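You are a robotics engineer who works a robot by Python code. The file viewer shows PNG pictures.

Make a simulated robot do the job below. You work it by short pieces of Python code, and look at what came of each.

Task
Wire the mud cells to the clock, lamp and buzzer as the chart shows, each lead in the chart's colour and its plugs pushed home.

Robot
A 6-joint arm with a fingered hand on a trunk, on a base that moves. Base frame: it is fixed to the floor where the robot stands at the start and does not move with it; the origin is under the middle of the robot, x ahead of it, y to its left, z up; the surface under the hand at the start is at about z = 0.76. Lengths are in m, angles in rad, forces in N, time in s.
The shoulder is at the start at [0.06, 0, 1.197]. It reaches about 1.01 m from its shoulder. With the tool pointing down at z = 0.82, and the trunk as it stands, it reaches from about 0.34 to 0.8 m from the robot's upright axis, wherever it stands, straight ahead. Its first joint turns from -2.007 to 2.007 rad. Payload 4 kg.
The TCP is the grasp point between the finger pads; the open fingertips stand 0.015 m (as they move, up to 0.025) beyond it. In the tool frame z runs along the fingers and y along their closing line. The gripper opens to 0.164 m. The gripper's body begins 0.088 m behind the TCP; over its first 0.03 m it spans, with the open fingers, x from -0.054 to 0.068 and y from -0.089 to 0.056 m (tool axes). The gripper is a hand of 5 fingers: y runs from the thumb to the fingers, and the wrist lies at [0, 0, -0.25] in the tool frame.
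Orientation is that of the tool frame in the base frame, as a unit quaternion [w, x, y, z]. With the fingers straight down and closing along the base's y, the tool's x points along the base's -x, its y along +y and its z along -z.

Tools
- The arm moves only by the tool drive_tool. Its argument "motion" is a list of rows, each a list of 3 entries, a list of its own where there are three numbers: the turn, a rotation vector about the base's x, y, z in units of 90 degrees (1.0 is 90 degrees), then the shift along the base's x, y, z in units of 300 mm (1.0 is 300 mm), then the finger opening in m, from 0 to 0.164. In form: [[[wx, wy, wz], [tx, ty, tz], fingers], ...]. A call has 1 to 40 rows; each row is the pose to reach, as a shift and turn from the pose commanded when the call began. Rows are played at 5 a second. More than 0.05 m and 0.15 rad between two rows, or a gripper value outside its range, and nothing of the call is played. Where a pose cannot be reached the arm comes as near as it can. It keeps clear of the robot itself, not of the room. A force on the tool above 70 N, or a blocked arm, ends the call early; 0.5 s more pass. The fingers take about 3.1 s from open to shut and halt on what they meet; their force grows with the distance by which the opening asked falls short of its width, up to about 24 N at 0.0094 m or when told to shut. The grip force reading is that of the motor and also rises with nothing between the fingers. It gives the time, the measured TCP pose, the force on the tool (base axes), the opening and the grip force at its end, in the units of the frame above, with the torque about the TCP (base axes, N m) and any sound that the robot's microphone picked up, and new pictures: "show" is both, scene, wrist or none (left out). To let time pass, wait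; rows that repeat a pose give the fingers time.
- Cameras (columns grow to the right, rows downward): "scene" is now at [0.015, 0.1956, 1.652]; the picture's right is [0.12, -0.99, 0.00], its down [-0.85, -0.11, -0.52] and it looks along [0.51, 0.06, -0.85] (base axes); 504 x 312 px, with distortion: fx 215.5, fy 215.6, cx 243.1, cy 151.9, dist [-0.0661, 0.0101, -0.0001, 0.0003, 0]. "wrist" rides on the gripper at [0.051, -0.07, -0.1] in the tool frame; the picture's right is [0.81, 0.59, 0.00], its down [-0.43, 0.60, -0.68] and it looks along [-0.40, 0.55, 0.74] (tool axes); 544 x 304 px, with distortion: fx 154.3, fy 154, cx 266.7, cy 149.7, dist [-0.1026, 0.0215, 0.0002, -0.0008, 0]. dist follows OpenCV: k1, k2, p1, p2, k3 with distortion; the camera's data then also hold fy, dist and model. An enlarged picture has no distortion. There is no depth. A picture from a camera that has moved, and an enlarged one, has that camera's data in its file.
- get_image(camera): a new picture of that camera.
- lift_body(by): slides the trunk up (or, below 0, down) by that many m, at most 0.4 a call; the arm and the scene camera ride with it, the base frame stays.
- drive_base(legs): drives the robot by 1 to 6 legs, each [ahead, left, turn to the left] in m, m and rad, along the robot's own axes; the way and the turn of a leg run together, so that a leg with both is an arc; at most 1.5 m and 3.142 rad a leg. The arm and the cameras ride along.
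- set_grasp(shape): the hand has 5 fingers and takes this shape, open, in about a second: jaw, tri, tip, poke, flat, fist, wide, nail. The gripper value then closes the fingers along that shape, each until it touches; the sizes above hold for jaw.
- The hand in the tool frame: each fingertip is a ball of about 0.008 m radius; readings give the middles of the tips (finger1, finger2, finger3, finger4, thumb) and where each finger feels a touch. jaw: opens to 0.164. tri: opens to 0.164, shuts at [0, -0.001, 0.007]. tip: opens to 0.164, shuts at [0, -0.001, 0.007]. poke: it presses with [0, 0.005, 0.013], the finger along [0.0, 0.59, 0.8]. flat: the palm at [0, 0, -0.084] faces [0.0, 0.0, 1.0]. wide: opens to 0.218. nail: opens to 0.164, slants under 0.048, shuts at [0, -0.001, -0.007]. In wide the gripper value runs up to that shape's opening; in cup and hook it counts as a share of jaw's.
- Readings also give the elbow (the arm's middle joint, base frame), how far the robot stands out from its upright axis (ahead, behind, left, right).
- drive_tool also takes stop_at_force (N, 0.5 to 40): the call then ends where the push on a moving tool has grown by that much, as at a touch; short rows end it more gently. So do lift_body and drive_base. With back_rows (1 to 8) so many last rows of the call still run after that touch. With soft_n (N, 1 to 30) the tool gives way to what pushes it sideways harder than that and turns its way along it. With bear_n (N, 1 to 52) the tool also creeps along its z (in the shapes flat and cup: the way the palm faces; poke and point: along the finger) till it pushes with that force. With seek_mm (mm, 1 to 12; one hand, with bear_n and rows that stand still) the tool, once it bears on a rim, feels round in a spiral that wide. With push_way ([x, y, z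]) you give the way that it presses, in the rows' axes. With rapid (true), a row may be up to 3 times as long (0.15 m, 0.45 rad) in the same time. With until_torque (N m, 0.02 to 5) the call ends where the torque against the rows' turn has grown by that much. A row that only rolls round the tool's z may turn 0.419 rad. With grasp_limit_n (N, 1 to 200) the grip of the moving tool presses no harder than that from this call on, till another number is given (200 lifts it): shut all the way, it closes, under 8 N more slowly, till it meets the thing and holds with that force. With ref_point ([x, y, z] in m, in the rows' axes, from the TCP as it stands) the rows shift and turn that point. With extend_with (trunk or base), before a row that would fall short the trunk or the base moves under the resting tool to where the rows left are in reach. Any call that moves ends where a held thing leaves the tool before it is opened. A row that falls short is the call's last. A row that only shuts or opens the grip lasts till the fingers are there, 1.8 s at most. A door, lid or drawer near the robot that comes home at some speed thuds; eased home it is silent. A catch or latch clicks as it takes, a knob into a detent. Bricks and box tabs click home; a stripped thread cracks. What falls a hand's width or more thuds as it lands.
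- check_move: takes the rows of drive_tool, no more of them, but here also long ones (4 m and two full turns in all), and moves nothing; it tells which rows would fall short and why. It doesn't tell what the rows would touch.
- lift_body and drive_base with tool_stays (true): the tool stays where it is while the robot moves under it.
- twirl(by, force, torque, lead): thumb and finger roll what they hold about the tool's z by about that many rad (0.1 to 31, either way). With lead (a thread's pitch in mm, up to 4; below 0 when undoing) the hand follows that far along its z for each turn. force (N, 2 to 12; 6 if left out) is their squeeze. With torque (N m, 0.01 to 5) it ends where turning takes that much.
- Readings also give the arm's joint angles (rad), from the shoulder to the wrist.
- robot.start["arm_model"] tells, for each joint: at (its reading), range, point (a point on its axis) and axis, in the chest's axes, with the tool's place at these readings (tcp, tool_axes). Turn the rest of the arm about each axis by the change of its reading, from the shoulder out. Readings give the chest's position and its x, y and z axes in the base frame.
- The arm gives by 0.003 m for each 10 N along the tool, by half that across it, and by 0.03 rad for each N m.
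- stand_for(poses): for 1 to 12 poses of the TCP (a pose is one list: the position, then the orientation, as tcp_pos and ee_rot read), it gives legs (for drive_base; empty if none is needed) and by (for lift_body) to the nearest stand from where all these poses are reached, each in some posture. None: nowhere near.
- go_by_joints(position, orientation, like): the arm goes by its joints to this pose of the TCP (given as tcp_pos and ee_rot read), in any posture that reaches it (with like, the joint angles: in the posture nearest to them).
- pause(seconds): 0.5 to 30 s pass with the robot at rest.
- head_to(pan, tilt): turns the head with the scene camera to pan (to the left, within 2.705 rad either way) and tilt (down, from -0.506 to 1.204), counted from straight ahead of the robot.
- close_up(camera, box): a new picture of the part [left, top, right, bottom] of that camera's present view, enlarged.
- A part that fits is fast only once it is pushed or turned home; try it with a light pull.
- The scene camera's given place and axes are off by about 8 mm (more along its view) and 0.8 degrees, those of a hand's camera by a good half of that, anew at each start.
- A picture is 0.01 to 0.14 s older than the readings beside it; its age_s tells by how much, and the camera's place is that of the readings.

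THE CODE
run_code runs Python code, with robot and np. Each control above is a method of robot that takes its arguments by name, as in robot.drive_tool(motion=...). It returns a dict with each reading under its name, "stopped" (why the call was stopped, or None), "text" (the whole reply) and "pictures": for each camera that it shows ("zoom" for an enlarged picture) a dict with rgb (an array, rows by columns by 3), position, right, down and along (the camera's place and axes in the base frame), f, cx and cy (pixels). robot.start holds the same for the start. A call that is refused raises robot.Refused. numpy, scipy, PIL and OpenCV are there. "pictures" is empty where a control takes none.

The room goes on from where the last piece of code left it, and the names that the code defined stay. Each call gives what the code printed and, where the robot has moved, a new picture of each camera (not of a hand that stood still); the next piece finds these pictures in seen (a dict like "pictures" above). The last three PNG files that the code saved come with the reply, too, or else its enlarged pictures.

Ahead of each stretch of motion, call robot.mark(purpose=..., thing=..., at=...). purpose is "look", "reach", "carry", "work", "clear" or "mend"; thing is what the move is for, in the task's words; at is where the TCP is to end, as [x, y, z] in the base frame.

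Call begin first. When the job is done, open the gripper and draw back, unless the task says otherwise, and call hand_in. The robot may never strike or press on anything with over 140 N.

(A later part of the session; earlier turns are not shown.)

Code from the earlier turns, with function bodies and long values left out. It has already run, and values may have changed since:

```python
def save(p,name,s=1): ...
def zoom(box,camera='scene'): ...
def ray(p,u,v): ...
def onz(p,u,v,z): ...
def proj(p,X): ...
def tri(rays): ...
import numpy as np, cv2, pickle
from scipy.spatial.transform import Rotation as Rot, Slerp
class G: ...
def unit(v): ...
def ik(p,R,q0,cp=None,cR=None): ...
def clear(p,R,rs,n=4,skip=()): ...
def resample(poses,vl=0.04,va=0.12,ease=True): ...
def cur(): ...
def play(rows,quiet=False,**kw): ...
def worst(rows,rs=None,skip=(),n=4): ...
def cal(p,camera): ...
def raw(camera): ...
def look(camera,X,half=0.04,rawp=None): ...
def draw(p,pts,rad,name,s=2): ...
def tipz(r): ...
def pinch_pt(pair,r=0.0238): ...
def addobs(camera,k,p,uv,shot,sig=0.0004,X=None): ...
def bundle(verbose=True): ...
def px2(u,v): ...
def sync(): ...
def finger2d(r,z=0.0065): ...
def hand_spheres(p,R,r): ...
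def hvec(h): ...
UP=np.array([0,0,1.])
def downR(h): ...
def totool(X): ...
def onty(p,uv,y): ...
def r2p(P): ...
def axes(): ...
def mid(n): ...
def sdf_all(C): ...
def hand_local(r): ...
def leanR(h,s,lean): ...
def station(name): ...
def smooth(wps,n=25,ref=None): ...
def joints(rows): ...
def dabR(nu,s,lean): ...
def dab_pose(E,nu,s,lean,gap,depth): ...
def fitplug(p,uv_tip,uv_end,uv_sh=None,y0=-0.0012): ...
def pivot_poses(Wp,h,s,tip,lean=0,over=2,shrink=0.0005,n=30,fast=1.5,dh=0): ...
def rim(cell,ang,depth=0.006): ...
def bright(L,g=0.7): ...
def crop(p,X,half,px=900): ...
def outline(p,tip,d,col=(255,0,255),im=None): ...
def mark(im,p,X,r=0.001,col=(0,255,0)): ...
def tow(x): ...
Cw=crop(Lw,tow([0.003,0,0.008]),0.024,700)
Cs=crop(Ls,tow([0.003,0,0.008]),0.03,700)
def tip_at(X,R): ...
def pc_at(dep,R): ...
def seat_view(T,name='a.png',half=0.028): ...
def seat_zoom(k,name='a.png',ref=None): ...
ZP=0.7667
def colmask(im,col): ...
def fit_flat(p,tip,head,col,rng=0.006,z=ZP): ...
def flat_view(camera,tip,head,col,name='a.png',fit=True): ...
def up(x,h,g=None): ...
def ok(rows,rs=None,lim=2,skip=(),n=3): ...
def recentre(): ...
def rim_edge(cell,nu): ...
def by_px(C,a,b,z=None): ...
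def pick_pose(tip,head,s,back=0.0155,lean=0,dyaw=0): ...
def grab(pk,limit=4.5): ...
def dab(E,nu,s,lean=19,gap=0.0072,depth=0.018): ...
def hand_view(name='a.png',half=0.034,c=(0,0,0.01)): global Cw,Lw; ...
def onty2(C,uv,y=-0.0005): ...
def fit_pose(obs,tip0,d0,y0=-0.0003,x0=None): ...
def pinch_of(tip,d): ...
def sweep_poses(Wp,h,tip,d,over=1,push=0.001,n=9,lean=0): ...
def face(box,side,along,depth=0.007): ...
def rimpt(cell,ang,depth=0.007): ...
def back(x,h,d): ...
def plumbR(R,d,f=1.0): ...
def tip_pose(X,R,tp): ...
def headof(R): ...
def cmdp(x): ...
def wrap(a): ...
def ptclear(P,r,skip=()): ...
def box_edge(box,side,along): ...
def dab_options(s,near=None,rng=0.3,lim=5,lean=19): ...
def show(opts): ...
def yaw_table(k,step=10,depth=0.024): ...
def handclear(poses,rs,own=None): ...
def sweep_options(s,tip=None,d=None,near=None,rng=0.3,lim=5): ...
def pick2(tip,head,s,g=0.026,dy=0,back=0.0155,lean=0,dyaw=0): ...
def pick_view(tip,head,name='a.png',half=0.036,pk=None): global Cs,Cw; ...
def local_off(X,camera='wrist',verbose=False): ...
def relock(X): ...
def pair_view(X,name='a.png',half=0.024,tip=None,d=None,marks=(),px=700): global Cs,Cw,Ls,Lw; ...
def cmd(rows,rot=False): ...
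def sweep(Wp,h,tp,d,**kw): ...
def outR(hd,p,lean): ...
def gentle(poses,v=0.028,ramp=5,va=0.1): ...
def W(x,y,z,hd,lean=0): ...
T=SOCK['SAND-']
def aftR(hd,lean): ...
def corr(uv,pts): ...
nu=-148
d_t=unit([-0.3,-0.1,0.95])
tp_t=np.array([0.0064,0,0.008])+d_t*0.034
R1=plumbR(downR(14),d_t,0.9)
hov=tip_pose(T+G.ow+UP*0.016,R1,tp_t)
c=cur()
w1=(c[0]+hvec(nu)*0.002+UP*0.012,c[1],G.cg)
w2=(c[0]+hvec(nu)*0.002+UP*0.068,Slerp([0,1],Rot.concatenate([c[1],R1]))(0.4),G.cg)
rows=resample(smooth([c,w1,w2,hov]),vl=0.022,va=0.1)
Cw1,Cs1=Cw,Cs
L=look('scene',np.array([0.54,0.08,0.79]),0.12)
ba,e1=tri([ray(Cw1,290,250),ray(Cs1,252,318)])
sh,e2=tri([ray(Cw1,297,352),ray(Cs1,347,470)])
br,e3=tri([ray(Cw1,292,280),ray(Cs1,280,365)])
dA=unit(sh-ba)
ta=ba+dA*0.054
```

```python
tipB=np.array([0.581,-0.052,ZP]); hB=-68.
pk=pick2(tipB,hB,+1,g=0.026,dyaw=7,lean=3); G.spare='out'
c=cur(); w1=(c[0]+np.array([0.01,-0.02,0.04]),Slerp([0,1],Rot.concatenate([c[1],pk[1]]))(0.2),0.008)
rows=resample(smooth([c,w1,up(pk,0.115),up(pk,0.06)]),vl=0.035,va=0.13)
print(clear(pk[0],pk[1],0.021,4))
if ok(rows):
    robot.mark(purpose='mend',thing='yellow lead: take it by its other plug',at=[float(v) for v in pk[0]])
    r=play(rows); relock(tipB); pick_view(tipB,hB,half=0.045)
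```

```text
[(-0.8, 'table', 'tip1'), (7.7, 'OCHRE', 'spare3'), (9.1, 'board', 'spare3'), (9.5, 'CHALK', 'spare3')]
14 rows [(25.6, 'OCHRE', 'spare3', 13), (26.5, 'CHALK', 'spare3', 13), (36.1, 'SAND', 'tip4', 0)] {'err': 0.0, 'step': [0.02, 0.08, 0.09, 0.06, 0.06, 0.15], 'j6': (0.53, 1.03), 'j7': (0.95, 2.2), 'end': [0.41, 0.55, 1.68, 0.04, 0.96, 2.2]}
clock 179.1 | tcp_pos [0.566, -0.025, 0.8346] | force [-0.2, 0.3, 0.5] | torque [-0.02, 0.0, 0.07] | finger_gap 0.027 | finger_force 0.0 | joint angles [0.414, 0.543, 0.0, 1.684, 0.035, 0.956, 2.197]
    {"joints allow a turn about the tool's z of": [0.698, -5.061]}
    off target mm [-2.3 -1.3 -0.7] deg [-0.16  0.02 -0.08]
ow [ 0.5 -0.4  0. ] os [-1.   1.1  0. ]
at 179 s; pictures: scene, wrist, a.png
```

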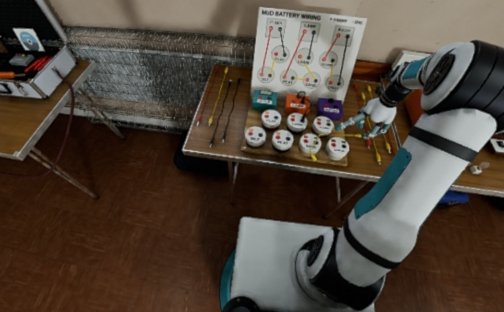

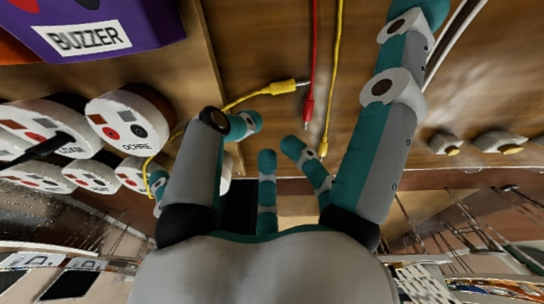

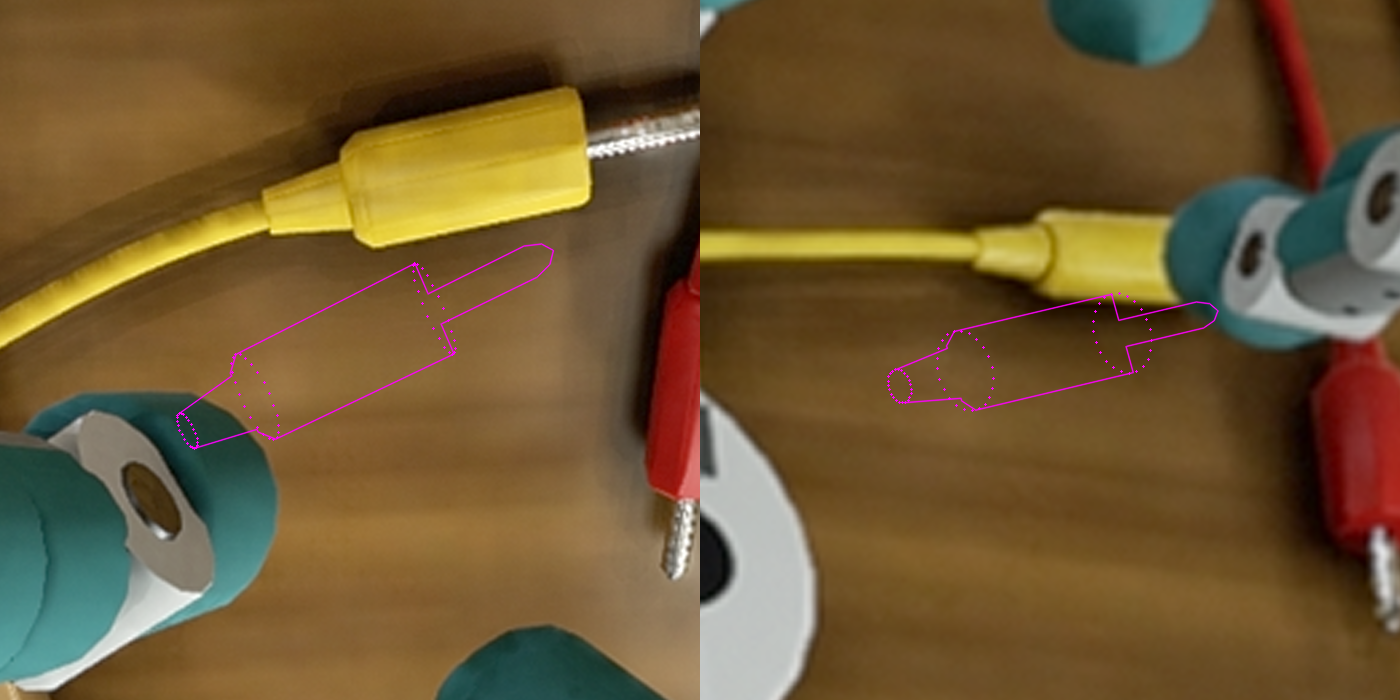

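```python
b_=onz(Cw,267,213,ZP); s_=onz(Cw,587,146,ZP); hB=float(np.degrees(np.arctan2(*(s_-b_)[[1,0]]))); tipB=s_+hvec(hB)*0.016; print(tipB,hB,np.linalg.norm(s_-b_))
G.spare='both'
for dyaw in (-10,0,8,14,20):
    for lean in (0,4):
        pk=pick2(tipB,hB,+1,dyaw=dyaw,lean=lean); G.spare='out'; a=clear(pk[0],pk[1],0.021,3,skip=('table',)); G.spare='in'; print(dyaw,lean,a,clear(pk[0],pk[1],0.015,2,skip=('table',)))
```

```text
[ 0.5945 -0.072   0.7667] -84.49152100990429 0.03814193054560341
-10 0 [(3.3, 'board', 'spare3'), (6.4, 'BUZZER', 'spare3'), (29.3, 'OCHRE', 'spare3')] [(-11.7, 'board', 'spare3'), (11.4, 'BUZZER', 'spare3')]
-10 4 [(6.4, 'BUZZER', 'spare3'), (11.0, 'board', 'spare3'), (30.4, 'OCHRE', 'spare3')] [(-5.4, 'board', 'spare3'), (11.4, 'BUZZER', 'spare3')]
0 0 [(3.3, 'board', 'spare3'), (13.9, 'OCHRE', 'spare3'), (26.0, 'BUZZER', 'spare3')] [(-11.7, 'board', 'spare3'), (25.6, 'OCHRE', 'spare3')]
0 4 [(11.0, 'board', 'spare3'), (15.2, 'OCHRE', 'spare3'), (25.8, 'BUZZER', 'spare3')] [(-5.4, 'board', 'spare3'), (26.2, 'OCHRE', 'spare3')]
8 0 [(3.3, 'board', 'spare3'), (6.2, 'OCHRE', 'spare3'), (42.1, 'BUZZER', 'spare3')] [(-11.7, 'board', 'spare3'), (20.1, 'OCHRE', 'spare3')]
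8 4 [(7.6, 'OCHRE', 'spare3'), (11.0, 'board', 'spare3'), (41.4, 'BUZZER', 'spare3')] [(-5.4, 'board', 'spare3'), (20.8, 'OCHRE', 'spare3')]
14 0 [(3.3, 'board', 'spare3'), (4.6, 'OCHRE', 'spare3'), (49.7, 'CHALK', 'spare3')] [(-11.7, 'board', 'spare3'), (19.1, 'OCHRE', 'spare3')]
14 4 [(5.9, 'OCHRE', 'spare3'), (11.0, 'board', 'spare3'), (50.2, 'CHALK', 'spare3')] [(-5.4, 'board', 'spare3'), (19.7, 'OCHRE', 'spare3')]
20 0 [(3.3, 'board', 'spare3'), (7.0, 'OCHRE', 'spare3'), (37.6, 'CHALK', 'spare3')] [(-11.7, 'board', 'spare3'), (20.8, 'OCHRE', 'spare3')]
20 4 [(8.1, 'OCHRE', 'spare3'), (11.0, 'board', 'spare3'), (38.3, 'CHALK', 'spare3')] [(-5.4, 'board', 'spare3'), (21.3, 'OCHRE', 'spare3')]
at 179 s; pictures: none, as the robot has not moved
```

```python
pk=pick2(tipB,hB,+1,dyaw=0,lean=1.5); G.spare='out'
c=cur(); rows=resample(smooth([c,up(pk,0.05),up(pk,0.016)]),vl=0.02,va=0.1)
if ok(rows):
    r=play(rows); relock(tipB); pick_view(tipB,hB,pk=pk)
```

```text
8 rows [(14.3, 'OCHRE', 'spare3', 6), (15.5, 'table', 'tip1', 7), (22.2, 'board', 'spare3', 7)] {'err': 0.0, 'step': [0.0, 0.03, 0.02, 0.0, 0.02, 0.08], 'j6': (0.88, 0.95), 'j7': (2.23, 2.61), 'end': [0.42, 0.66, 1.61, 0.03, 0.88, 2.61]}
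clock 181.3 | tcp_pos [0.5911, -0.042, 0.7912] | force [0.5, 0.3, 0.0] | torque [-0.02, 0.04, 0.02] | finger_gap 0.027 | finger_force 0.2 | joint angles [0.422, 0.66, 0.0, 1.616, 0.03, 0.876, 2.597]
    {"joints allow a turn about the tool's z of": [0.349, -5.585]}
    off target mm [ 0.8 -1.1 -0.1] deg [-0.04  0.09  0.17]
ow [-0.6 -0.2  0. ] os [-1.1  1.1  0. ]
at 181 s; pictures: scene, wrist, a.png
```

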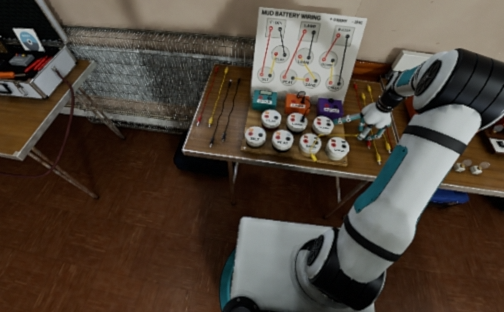

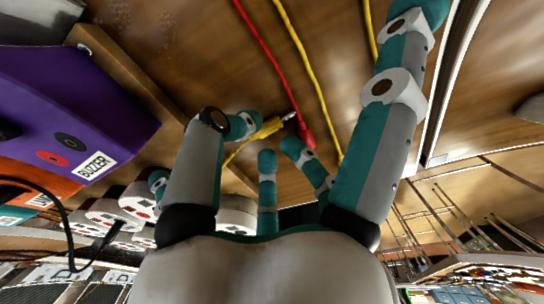

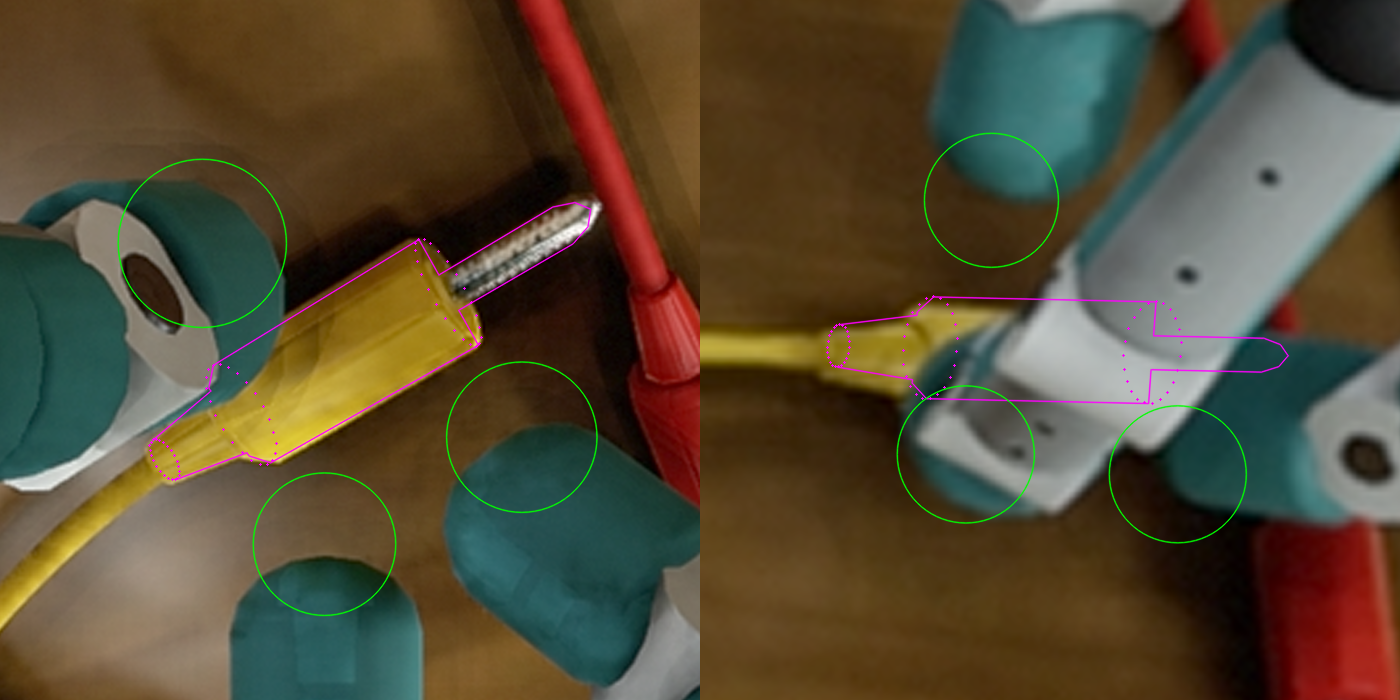

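```python
src='''
def grab(pk,limit=4.5,bear=4):
    e=(G.p-G.cpos)*[1,1,0]; pk=(pk[0]-e,pk[1],pk[2])
    r=play([up(pk,0.008),up(pk,0.002),up(pk,-0.004)],stop_at_force=2.5,quiet=True)
    tz=tow(G.tips[[1,2,4]])[:,2]; print('   landed, tips z',tz,r.get('touch'))
    G.cpos=np.r_[pk[0][:2],G.p[2]]; G.cRt=pk[1]
    r=play([(G.cpos,G.cRt,G.cg),(G.cpos,G.cRt,0.0),(G.cpos,G.cRt,0.0)],grasp_limit_n=limit,bear_n=bear,quiet=True)
    G.cpos=np.r_[pk[0][:2],G.p[2]-0.001]; G.cRt=pk[1]
    print('   shut at',r['clock'],'gap',r['finger_gap'],'z',tow(G.tips)[:,2],r.get('touch'),r.get('mean force')); return r
def brief(r):
    print(r['clock'],'STOP '+r['stopped'][:70] if r.get('stopped') else '','tcp',r['tcp_pos'],'F',r['force'],'gap',r['finger_gap'],r['finger_force'],'touch',r.get('touch'),'HEARD '+str(r['heard']) if r.get('heard') else '','j',[round(v,2) for v in G.q])
def offs(tp,d,s):
    """how far the plug's axis passes below the fingertips' middles (shallow is positive)"""
    c=G.tips[[1,2,4]].mean(0); v=(tp-c)[[0,2]]; u=unit(d[[0,2]]); return round(float((v[1]*u[0]-v[0]*u[1])*s*1000),1)
'''
open('lib19.py','w').write(src); exec(src)
nu=-80; E=rim_edge('CHALK',nu); dh=dab_pose(E,nu,1,19,0.0078,-0.013)
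G.spare='in'; a=(pk[0],pk[1],0.0); dh=(dh[0],dh[1],0.0)
path=resample(smooth([a,up(a,0.07),up(dh,0.014),dh]),vl=0.035,va=0.12)
print(worst(path[1:],rs=0.012),joints(path))
r=grab(pk)
tz=tow(G.tips[[1,2,4]])[:,2]
if 0.006<r['finger_gap']<0.013 and tz.max()<0.7715:
    robot.mark(purpose='carry',thing='yellow lead plug: to CHALK rim to tilt it pin-down',at=[float(v) for v in dh[0]])
    r=play(path); print(G.tips[[1,2,4]].tolist()); relock(E)
tp_t=np.array([0.0315,-0.001,0.0085]); d_t=np.array([1.,0,0])
pair_view(tow([0.005,0,0.01]),'a.png',half=0.036,tip=tow(tp_t),d=G.R.apply(d_t))
```

```text
[(7.1, 'CHALK', 'tip2', 6), (25.3, 'OCHRE', 'spare3', 1), (28.5, 'BUZZER', 'spare3', 0), (29.9, 'board', 'spare3', 0)] {'err': 0.0, 'step': [0.02, 0.06, 0.06, 0.07, 0.05, 0.15], 'j6': (np.float64(0.87), np.float64(1.07)), 'j7': (np.float64(1.98), np.float64(2.61)), 'end': [0.49, 0.45, 1.86, 0.3, 1.06, 1.98]}
   landed, tips z [0.7685 0.7702 0.7701] [None, [0.0155, 0.0132, 0.0149], None, None, None]
   shut at 184.3 gap 0.0137 z [0.777  0.7691 0.7688 0.7833 0.7693] [None, [0.0092, 0.0066, 0.0118], [-0.0082, 0.0048, 0.0079], None, [0.0009, -0.0085, 0.0094]] [-0.11, -0.49, 3.71]
at 184 s; pictures: scene, wrist, a.png
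```

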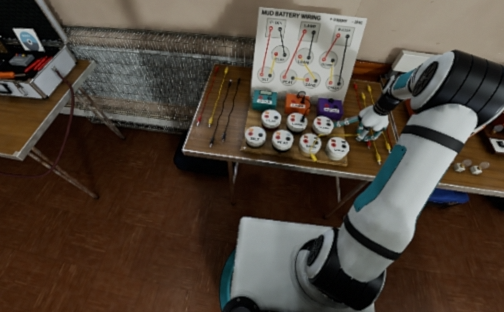

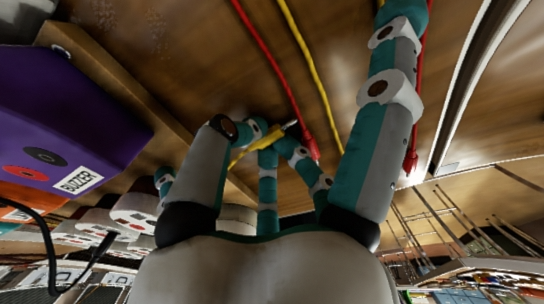

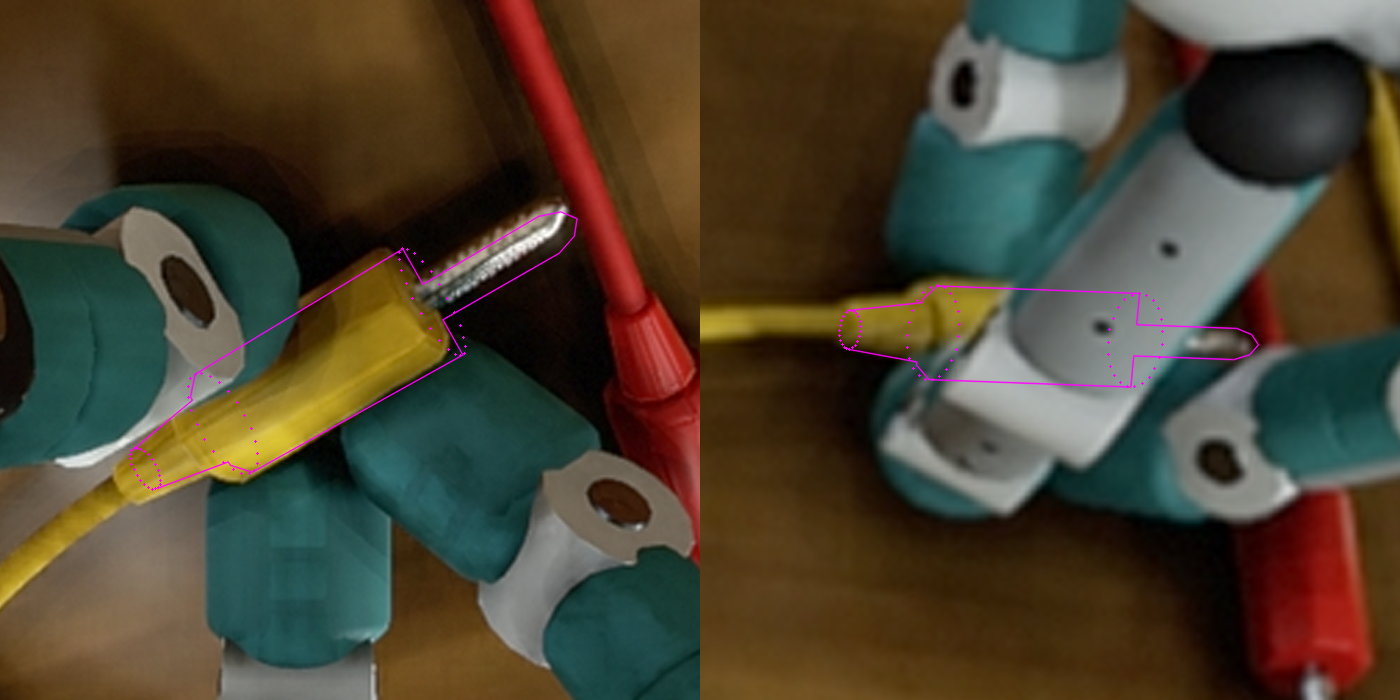

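```python
robot.mark(purpose='carry',thing='yellow lead plug: to CHALK rim to tilt it pin-down',at=[float(v) for v in dh[0]])
r=play(path); print(G.tips[[1,2,4]].tolist()); relock(E)
pair_view(tow([0.005,0,0.01]),'a.png',half=0.036,tip=tow(tp_t),d=G.R.apply(d_t))
```

```text
186.4  tcp [0.4986, 0.0279, 0.8395] F [-0.2, 0.0, 0.2] gap 0.0126 5.0 touch [None, [0.0084, 0.0052, 0.008], [-0.0073, 0.0047, 0.0084], None, [0.0001, -0.0077, 0.0068]]  j [np.float64(0.49), np.float64(0.45), np.float64(1.87), np.float64(0.3), np.float64(1.06), np.float64(1.98)]
    off target mm [-0.5  0.1  0.9] deg [ 0.06 -0.19 -0.16]
[[0.0073, 0.0107, 0.0055], [-0.0086, 0.0106, 0.0073], [-0.001, -0.0143, 0.0056]]
ow [-0.4  2.3  0. ] os [-1.   1.1  0. ]
at 189 s; pictures: scene, wrist, a.png
```

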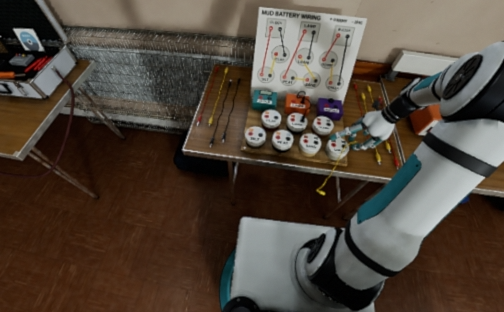

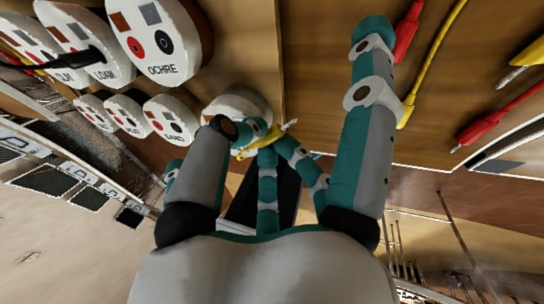

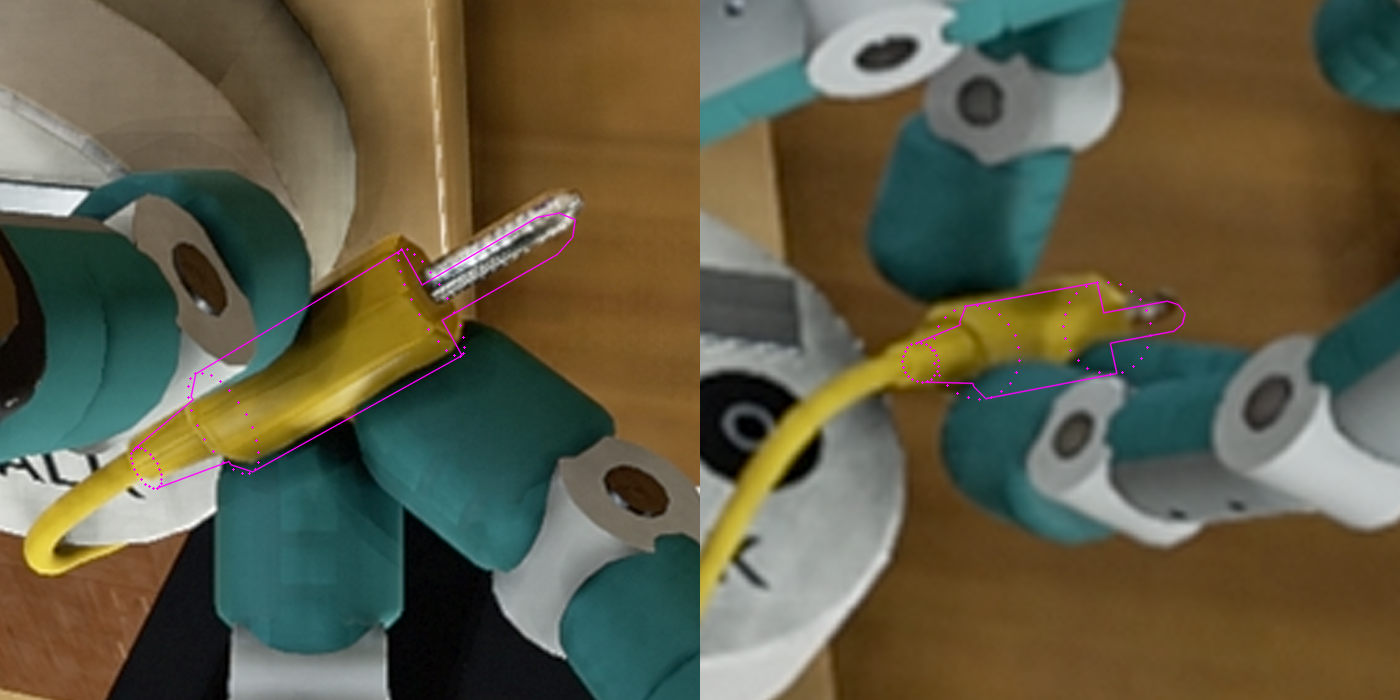

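```python
robot.mark(purpose='work',thing='tilt yellow plug pin-down on CHALK rim',at=[float(v) for v in dab_pose(E,nu,1,19,0.0078,0.018)[0]])
r=dab(E+G.ow*0.7,nu,1,gap=0.0078)
d_t=np.array([0.82,0,0.57]); tp_t=np.array([0,-0.001,0.006])+d_t*0.033
pair_view(tow([0.005,0,0.012]),'a.png',half=0.036,tip=tow(tp_t),d=G.R.apply(d_t))
```

```text
190.8  tcp [0.499, 0.0277, 0.8087] F [-0.1, -0.2, -0.3] gap 0.0127 3.2 touch [None, [0.0075, 0.0036, 0.006], [-0.0061, 0.0054, 0.0018], None, [0.0008, -0.0072, 0.0052]]  j [np.float64(0.49), np.float64(0.5), np.float64(1.87), np.float64(0.31), np.float64(1.0), np.float64(1.96)]
    off target mm [-0.2 -1.7  1.1] deg [ 0.06 -0.16 -0.31]
   tips [[0.009, 0.0103, 0.0063], [-0.0077, 0.01, 0.0058], [0.0004, -0.0122, 0.0052]]
at 191 s; pictures: scene, wrist, a.png
```

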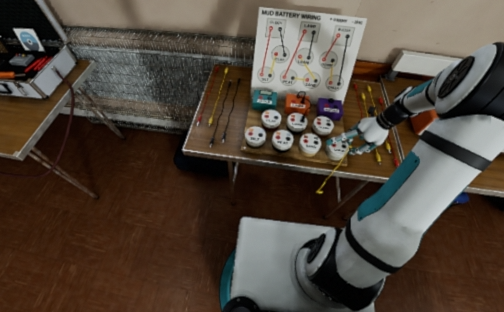

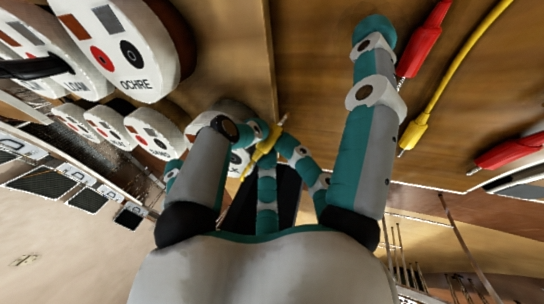

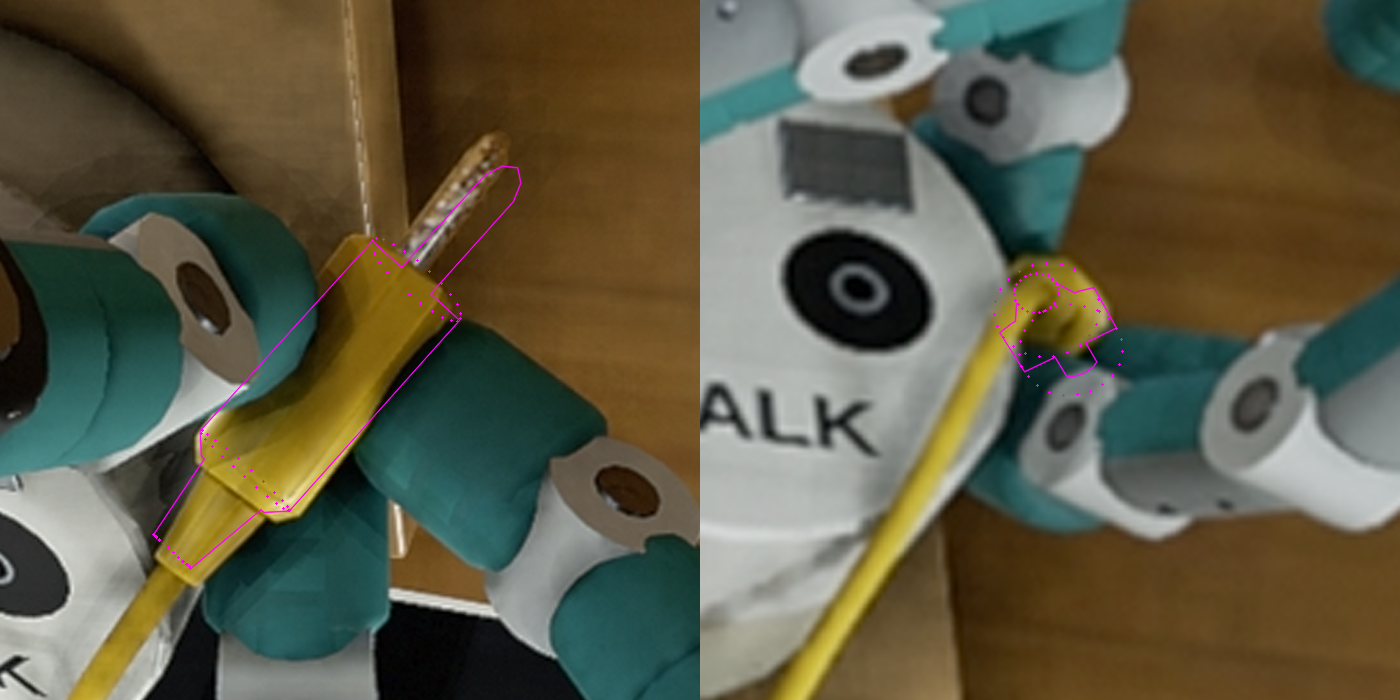

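```python
tp_t,d_t=fit_pose([(Cw,0.0,(497,131),0.0004),(Cw,0.053,(178,570),0.0005),(Cs,0.053,(335,292),0.001)],tp_t,d_t,y0=-0.001); print('offset',offs(tp_t,d_t,1))
src='''
def Wh(x,y,z,hd,lean=0,s=1,aft=0.04):
    """pose whose hanging point (aft of the pinch) is at x, y"""
    p=np.array([x,y,z]); R=outR(hd,p,lean); return (p+hvec(hd)*s*aft,R,G.cg)
'''
open('lib20.py','w').write(src); exec(src)
Wp,h=rimpt('SAND',-134,depth=0.006); arc=sweep_poses(Wp,h,tp_t,d_t); pre=back(arc[0],h,0.007)
c=cur(); w0=(c[0]+hvec(nu)*0.003+UP*0.05,c[1],G.cg)
p1=smooth([c,w0,Wh(0.42,0.05,1.0,-45,3),Wh(0.42,0.03,1.125,-20,10),Wh(0.50,-0.03,1.135,15,12),Wh(0.592,-0.062,1.11,40,12)])
p2=smooth([p1[-1],Wh(0.590,-0.060,1.05,42,9),Wh(0.51,0.04,0.96,46,3),up(pre,0.05),up(pre,0.018)])
r1=gentle(p1,v=0.036,ramp=5,va=0.12); r2=gentle(p2,v=0.032,ramp=3)
G.spare='in'; print(ok(r1[2:]+r2,rs=0.012)); print(len(r1),len(r2),worst([pre]+arc,rs=0.012))
```

```text
tip [ 0.0282 -0.0079  0.0205] dir [ 0.848 -0.158  0.505] down 30.8 side -9.1 at pinch [ 0.0004 -0.0027  0.004 ] pinch to tip 0.0327 res 1.4
offset -1.4
36 rows [(8.4, 'CHALK', 'tip2', 0), (18.0, 'SAND', 'spare0', 35), (39.9, 'PEAT', 'spare0', 35)] {'err': 0.0, 'step': [0.03, 0.11, 0.1, 0.07, 0.06, 0.12], 'j6': (0.77, 1.29), 'j7': (0.47, 1.99), 'end': [0.16, 0.11, 2.26, -0.0, 0.77, 0.79]}
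True
23 15 [(0.0, 'SAND', 'spare0', 0), (8.3, 'CHALK', 'tip1', 0), (25.0, 'PEAT', 'spare0', 9), (27.6, 'LOAM', 'spare0', 9)]
at 191 s; pictures: none, as the robot has not moved
```

```python
robot.mark(purpose='carry',thing='yellow lead: lay its free plug in the right strip, bring the held plug to SAND',at=[float(v) for v in pre[0]])
r=play(r1+r2); print(G.tips.tolist()); relock(Wp)
pair_view(tow([0.008,0,0.012]),'a.png',half=0.036,tip=tow(tp_t),d=G.R.apply(d_t),marks=[Wp+G.ow])
```

```text
193.6 STOP stopped in row 11: the held thing left the tool; the commanded pose is tcp [0.4516, 0.0187, 1.0433] F [-0.1, -0.3, 0.1] gap 0.0009 0.1 touch None HEARD thud, thud, thud, thud j [np.float64(0.42), np.float64(-0.1), np.float64(1.96), np.float64(0.01), np.float64(1.18), np.float64(1.79)]
    off target mm [   7.8 -109.3  190.7] deg [  1.52  -5.56 -71.93]
[[0.1117, -0.0359, -0.0096], [0.0068, 0.0081, 0.007], [-0.0067, 0.0075, 0.0071], [-0.1119, -0.0356, -0.0092], [-0.0001, -0.0084, 0.0069]]
ow [-1.8  0.9  0. ] os [-1.1  1.1  0. ]
at 196 s; pictures: scene, wrist, a.png
```

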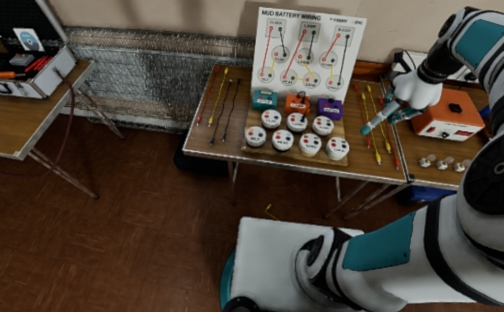

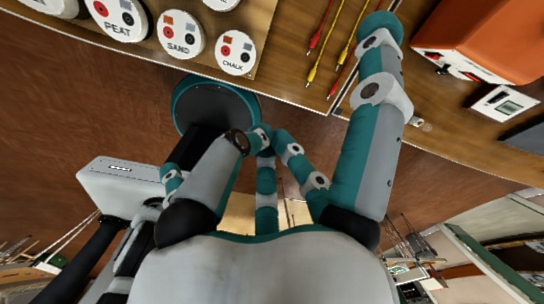

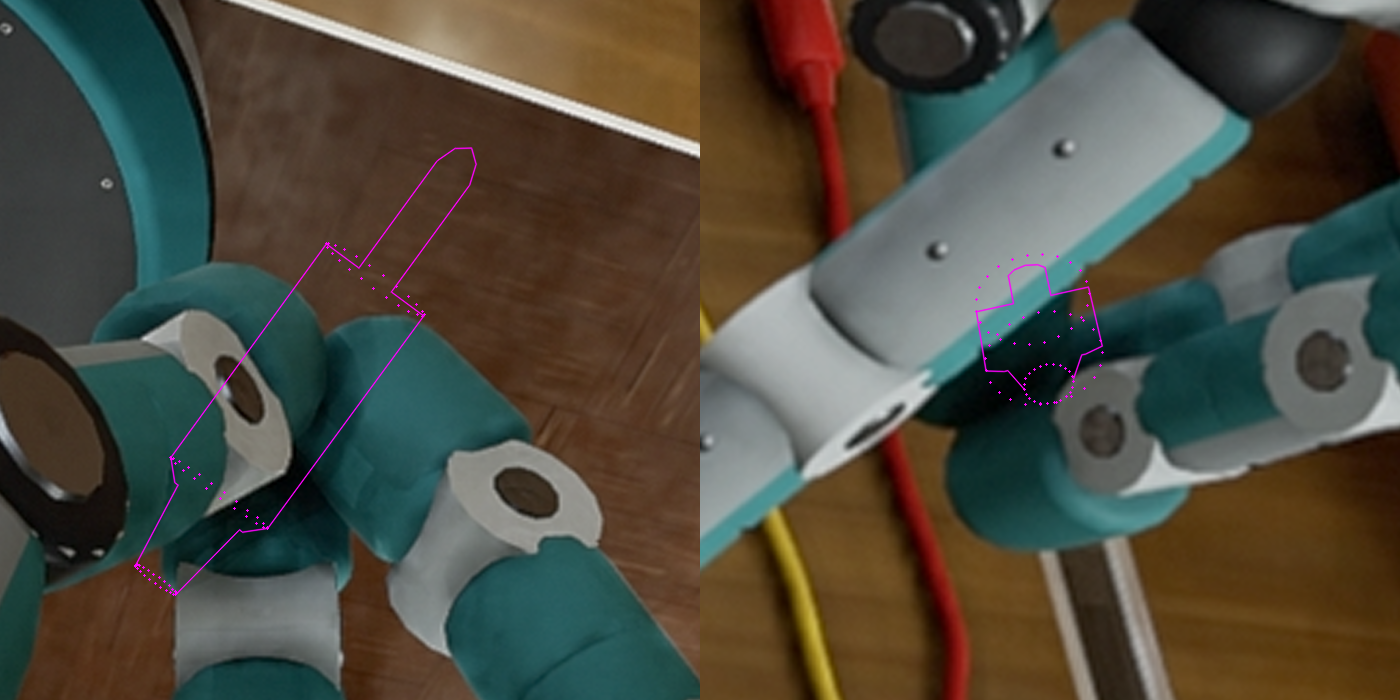

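```python
print(G.r['text'])
z=zoom([230,180,340,248],'scene'); Zs=cal(z,'scene'); save(bright(Zs,0.6),'a.png',2)
z=zoom([140,50,360,173],'wrist'); Zw=cal(z,'wrist'); save(bright(Zw,0.6),'b.png',2)
save(bright(raw('scene'),0.7),'c.png',2.5)
```

```text
clock: 193.6
tcp_pos: [0.4516, 0.0187, 1.0433]
ee_rot: [0.002, 0.949, -0.313, 0.047]
force: [-0.1, -0.3, 0.1]
torque: [-0.05, 0.02, 0.0]
finger_gap: 0.0009
finger_force: 0.1
shape: tip
fingertips: [[0.1117, -0.0359, -0.0096], [0.0068, 0.0081, 0.007], [-0.0067, 0.0075, 0.0071], [-0.1119, -0.0356, -0.0092], [-0.0001, -0.0084, 0.0069]]
joint angles: [0.415, -0.098, 0.0, 1.965, 0.007, 1.176, 1.787]
elbow: [0.0639, 0.1894, 1.3753]
joints allow a turn about the tool's z of: [1.222, -4.712]
trunk travel left (down, up): [-0.548, 0.442]
robot x, y, heading: [-0.0014, 0.1877, -0.008]
stands out: [0.576, 0.344, 0.311, 0.312]
chest position: [0.0021, 0.1909, 1.0196]
chest axes: [[1.0, -0.0045, -0.0011], [0.0045, 1.0, -0.0002], [0.0011, 0.0002, 1.0]]
head pan, tilt: [0.126, 1.025]
heard: thud, thud, thud, thud
stopped in row 11: the held thing left the tool; the commanded pose is now the measured one
at 199 s; pictures: a.png, b.png, c.png
```

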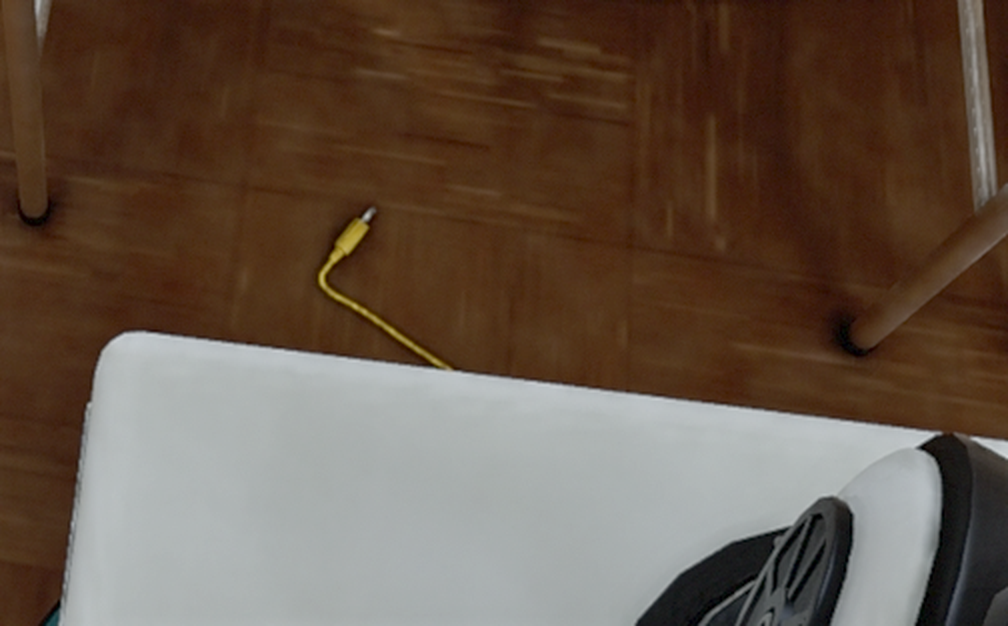

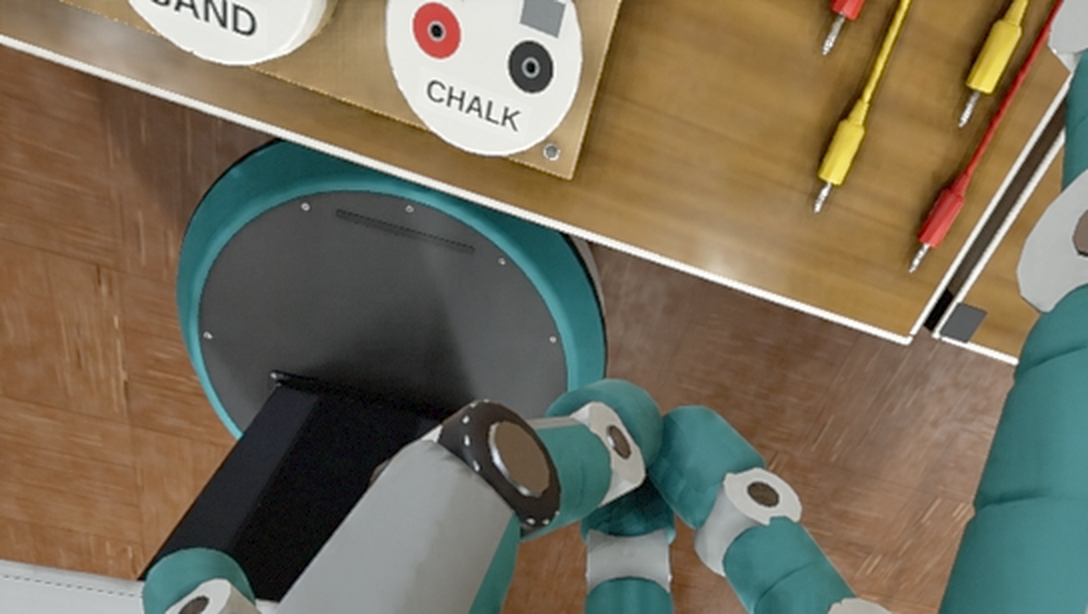

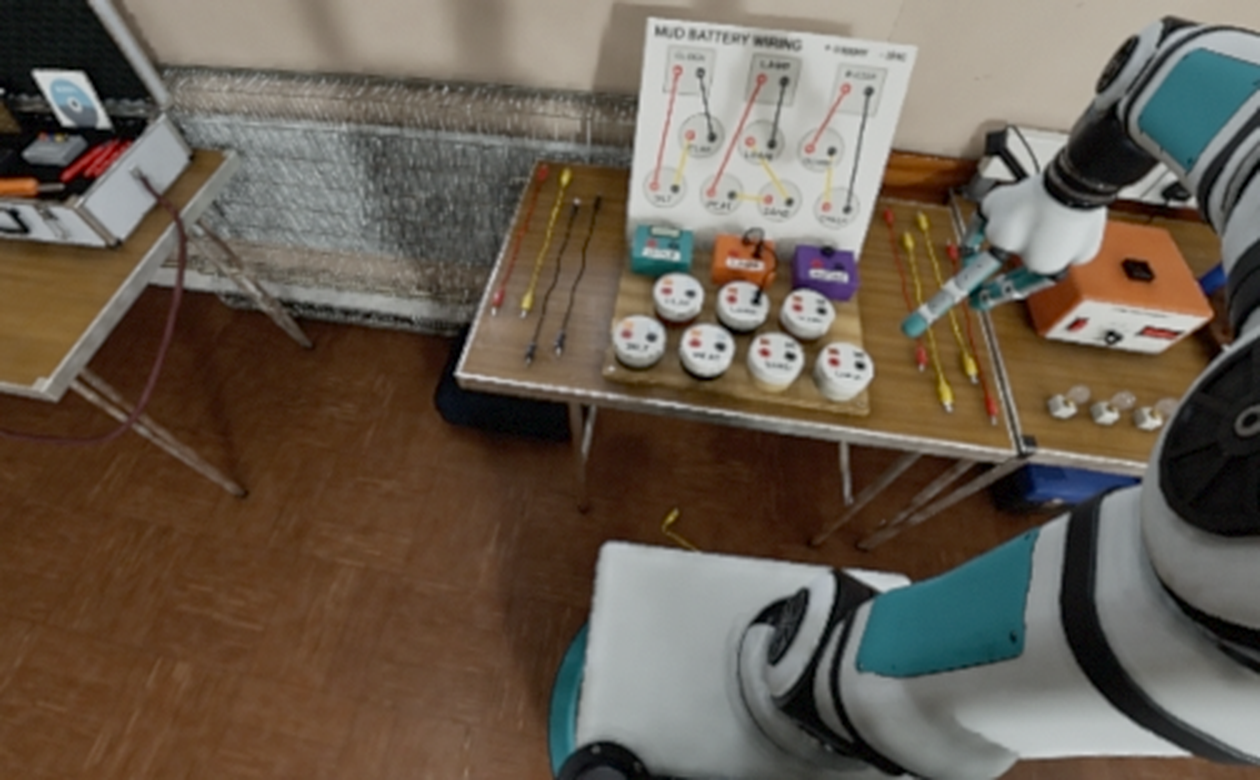

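```python
print(onz(Zs,*px2(373,208),0.006),onz(Zs,*px2(333,260),0.006),onz(Zs,*px2(322,280),0.002),onz(Zs,*px2(450,368),0.002),'feet',onz(Zs,*px2(33,218),0),onz(Zs,*px2(852,342),0))
z=zoom([0,110,300,300],'wrist'); Zw=cal(z,'wrist'); save(bright(Zw,0.7),'a.png',2)
z=zoom([150,130,400,280],'wrist'); Zw=cal(z,'wrist'); save(bright(Zw,0.7),'b.png',2)
print(robot.start['arm_model'])
```

```text
[0.5236 0.2363 0.006 ] [0.4784 0.2651 0.006 ] [0.463  0.2723 0.002 ] [0.4078 0.1718 0.002 ] feet [0.4851 0.5016 0.    ] [ 0.465  -0.1332  0.    ]
{'at': [0.18361, 0.2789, 0.0, 2.03313, -0.00017, 0.82955, -1.7544], 'range': [[-1.95477, 1.95477], [-0.31416, 2.70526], [0.0, 0.0], [0.03491, 2.56563], [-2.86234, 2.86234], [-1.41372, 1.41372], [-3.00197, 3.00197]], 'point': [[0.0587, -0.0006, -0.0996], [0.0586, -0.0007, 0.0004], [0.0871, -0.0061, 0.1022], [0.1905, -0.0254, 0.3289], [0.3102, -0.0476, 0.2705], [0.5098, -0.0846, 0.0851], [0.5099, -0.0845, 0.0151]], 'axis': [[0.0012, 0.0006, -1.0], [0.1826, 0.9832, 0.0008], [0.0, 0.0, 0.0], [0.1826, 0.9832, 0.0008], [0.726, -0.1343, -0.6745], [0.1826, 0.9832, 0.0007], [0.001, 0.0005, -1.0]], 'slides': [False, False, False, False, False, False, False], 'tcp': [0.5101, -0.0844, -0.165], 'tool_axes': [[-1.0, 0.0, -0.001], [0.0, 1.0, 0.0005], [0.001, 0.0005, -1.0]]}
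at 201 s; pictures: a.png, b.png
```

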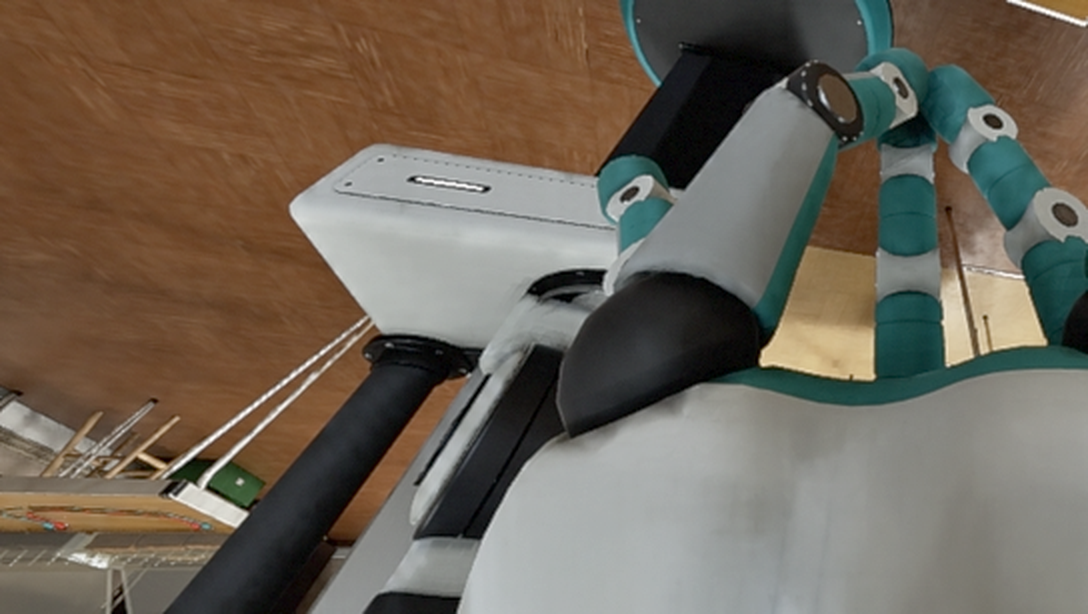

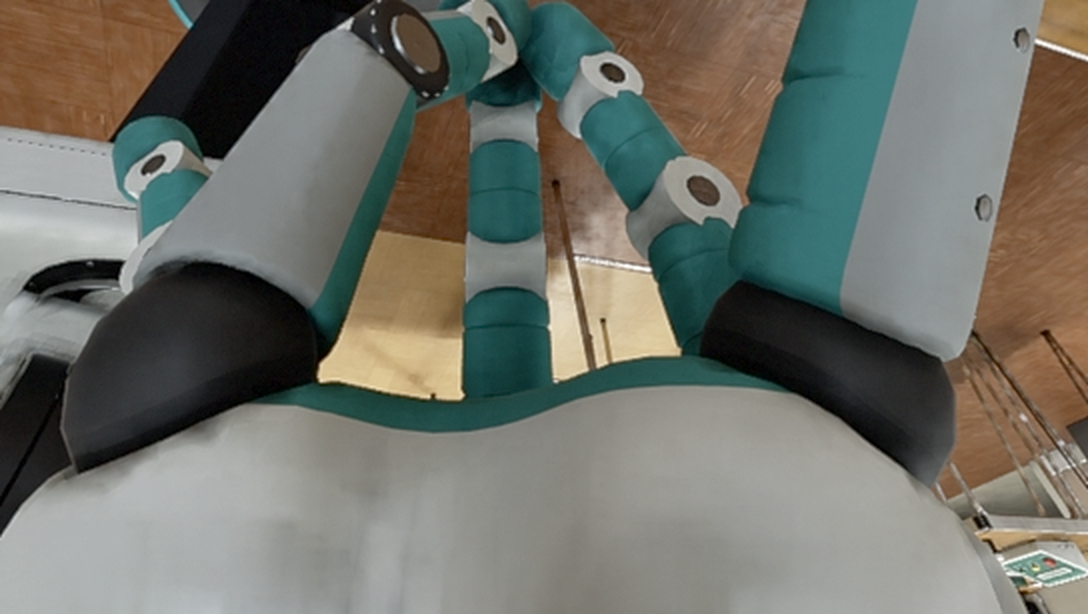

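```python
print('leg',onz(Zw,*px2(557,183),0),'mat edge',onz(Zw,*px2(380,232),0),onz(Zw,*px2(600,260),0))
for cz in (0.48,0.55,0.62):
  for bx in (-0.15,-0.22,-0.3):
    cp=np.array([bx,0.19,cz]); o=[]
    for p in ([0.5,0.25,0.015],[0.40,0.1,0.015],[bx+0.45,0.15,0.3],[bx+0.48,0.2,0.10]):
        qq,e=ik(np.array(p),downR(150),np.r_[0,1.0,1.3,0,0.8,-1.],cp=cp); el=cp+[0.06+0.355*np.sin(qq[1]+0.1),0,0.355*np.cos(qq[1]+0.1)]; o.append((qq.round(2).tolist(),round(e,3),el[[0,2]].round(2).tolist()))
    print(cz,bx,o)
```

```text
leg [-0.6624 -0.5403  0.    ] mat edge [-1.0199 -0.0564  0.    ] [-1.0068 -0.8293  0.    ]
0.48 -0.15 [([-0.11, 1.17, 1.39, -0.0, 0.58, -0.94], 0.0, [0.25, 0.58]), ([0.17, 1.02, 1.76, -0.0, 0.36, -1.23], 0.0, [0.23, 0.63]), ([0.09, 0.15, 2.25, -0.0, 0.74, -1.15], 0.0, [-0.0, 0.82]), ([-0.03, 0.71, 2.12, -0.0, 0.31, -1.02], 0.0, [0.17, 0.72])]
0.48 -0.22 [([-0.1, 1.34, 1.03, -0.0, 0.78, -0.96], 0.0, [0.19, 0.53]), ([0.15, 1.12, 1.5, -0.0, 0.52, -1.2], 0.0, [0.17, 0.6]), ([0.09, 0.15, 2.25, -0.0, 0.74, -1.15], 0.0, [-0.07, 0.82]), ([-0.03, 0.71, 2.12, -0.0, 0.31, -1.02], 0.0, [0.1, 0.72])]
0.48 -0.3 [([-0.09, 1.74, 0.21, -0.0, 1.17, -0.97], 0.033, [0.1, 0.38]), ([0.13, 1.29, 1.13, -0.0, 0.73, -1.18], 0.0, [0.11, 0.54]), ([0.09, 0.15, 2.25, -0.0, 0.74, -1.15], 0.0, [-0.15, 0.82]), ([-0.03, 0.71, 2.12, -0.0, 0.31, -1.02], 0.0, [0.02, 0.72])]
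0.55 -0.15 [([-0.11, 1.35, 1.25, -0.0, 0.54, -0.94], 0.0, [0.26, 0.59]), ([0.18, 1.21, 1.64, -0.0, 0.3, -1.23], 0.0, [0.25, 0.64]), ([0.09, 0.32, 2.27, -0.0, 0.55, -1.15], 0.0, [0.05, 0.87]), ([-0.03, 0.9, 2.03, -0.0, 0.2, -1.02], 0.0, [0.21, 0.74])]
0.55 -0.22 [([-0.1, 1.53, 0.84, -0.0, 0.77, -0.96], 0.0, [0.19, 0.53]), ([0.15, 1.3, 1.37, -0.0, 0.47, -1.2], 0.0, [0.19, 0.61]), ([0.09, 0.32, 2.27, -0.0, 0.55, -1.15], 0.0, [-0.02, 0.87]), ([-0.03, 0.9, 2.03, -0.0, 0.2, -1.02], 0.0, [0.14, 0.74])]
0.55 -0.3 [([-0.09, 1.83, 0.21, -0.0, 1.05, -0.97], 0.088, [0.09, 0.42]), ([0.13, 1.47, 0.96, -0.0, 0.71, -1.19], 0.0, [0.11, 0.55]), ([0.09, 0.32, 2.27, -0.0, 0.55, -1.15], 0.0, [-0.1, 0.87]), ([-0.03, 0.9, 2.03, -0.0, 0.2, -1.02], 0.0, [0.06, 0.74])]
0.62 -0.15 [([-0.11, 1.54, 1.06, -0.0, 0.54, -0.94], 0.0, [0.26, 0.6]), ([0.18, 1.39, 1.48, -0.0, 0.27, -1.23], 0.0, [0.26, 0.65]), ([0.1, 0.51, 2.25, -0.0, 0.39, -1.15], 0.0, [0.11, 0.91]), ([-0.03, 1.1, 1.92, -0.0, 0.13, -1.02], 0.0, [0.24, 0.75])]
0.62 -0.22 [([-0.1, 1.8, 0.49, -0.0, 0.85, -0.96], 0.0, [0.18, 0.51]), ([0.15, 1.49, 1.19, -0.0, 0.46, -1.2], 0.0, [0.19, 0.61]), ([0.1, 0.51, 2.25, -0.0, 0.39, -1.15], 0.0, [0.04, 0.91]), ([-0.03, 1.1, 1.92, -0.0, 0.13, -1.02], 0.0, [0.17, 0.75])]
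0.62 -0.3 [([-0.09, 1.92, 0.21, -0.0, 0.93, -0.97], 0.159, [0.08, 0.47]), ([0.13, 1.7, 0.69, -0.0, 0.75, -1.19], 0.0, [0.11, 0.54]), ([0.1, 0.51, 2.25, -0.0, 0.39, -1.15], 0.0, [-0.04, 0.91]), ([-0.03, 1.1, 1.92, -0.0, 0.13, -1.02], 0.0, [0.09, 0.75])]
at 201 s; pictures: none, as the robot has not moved
```

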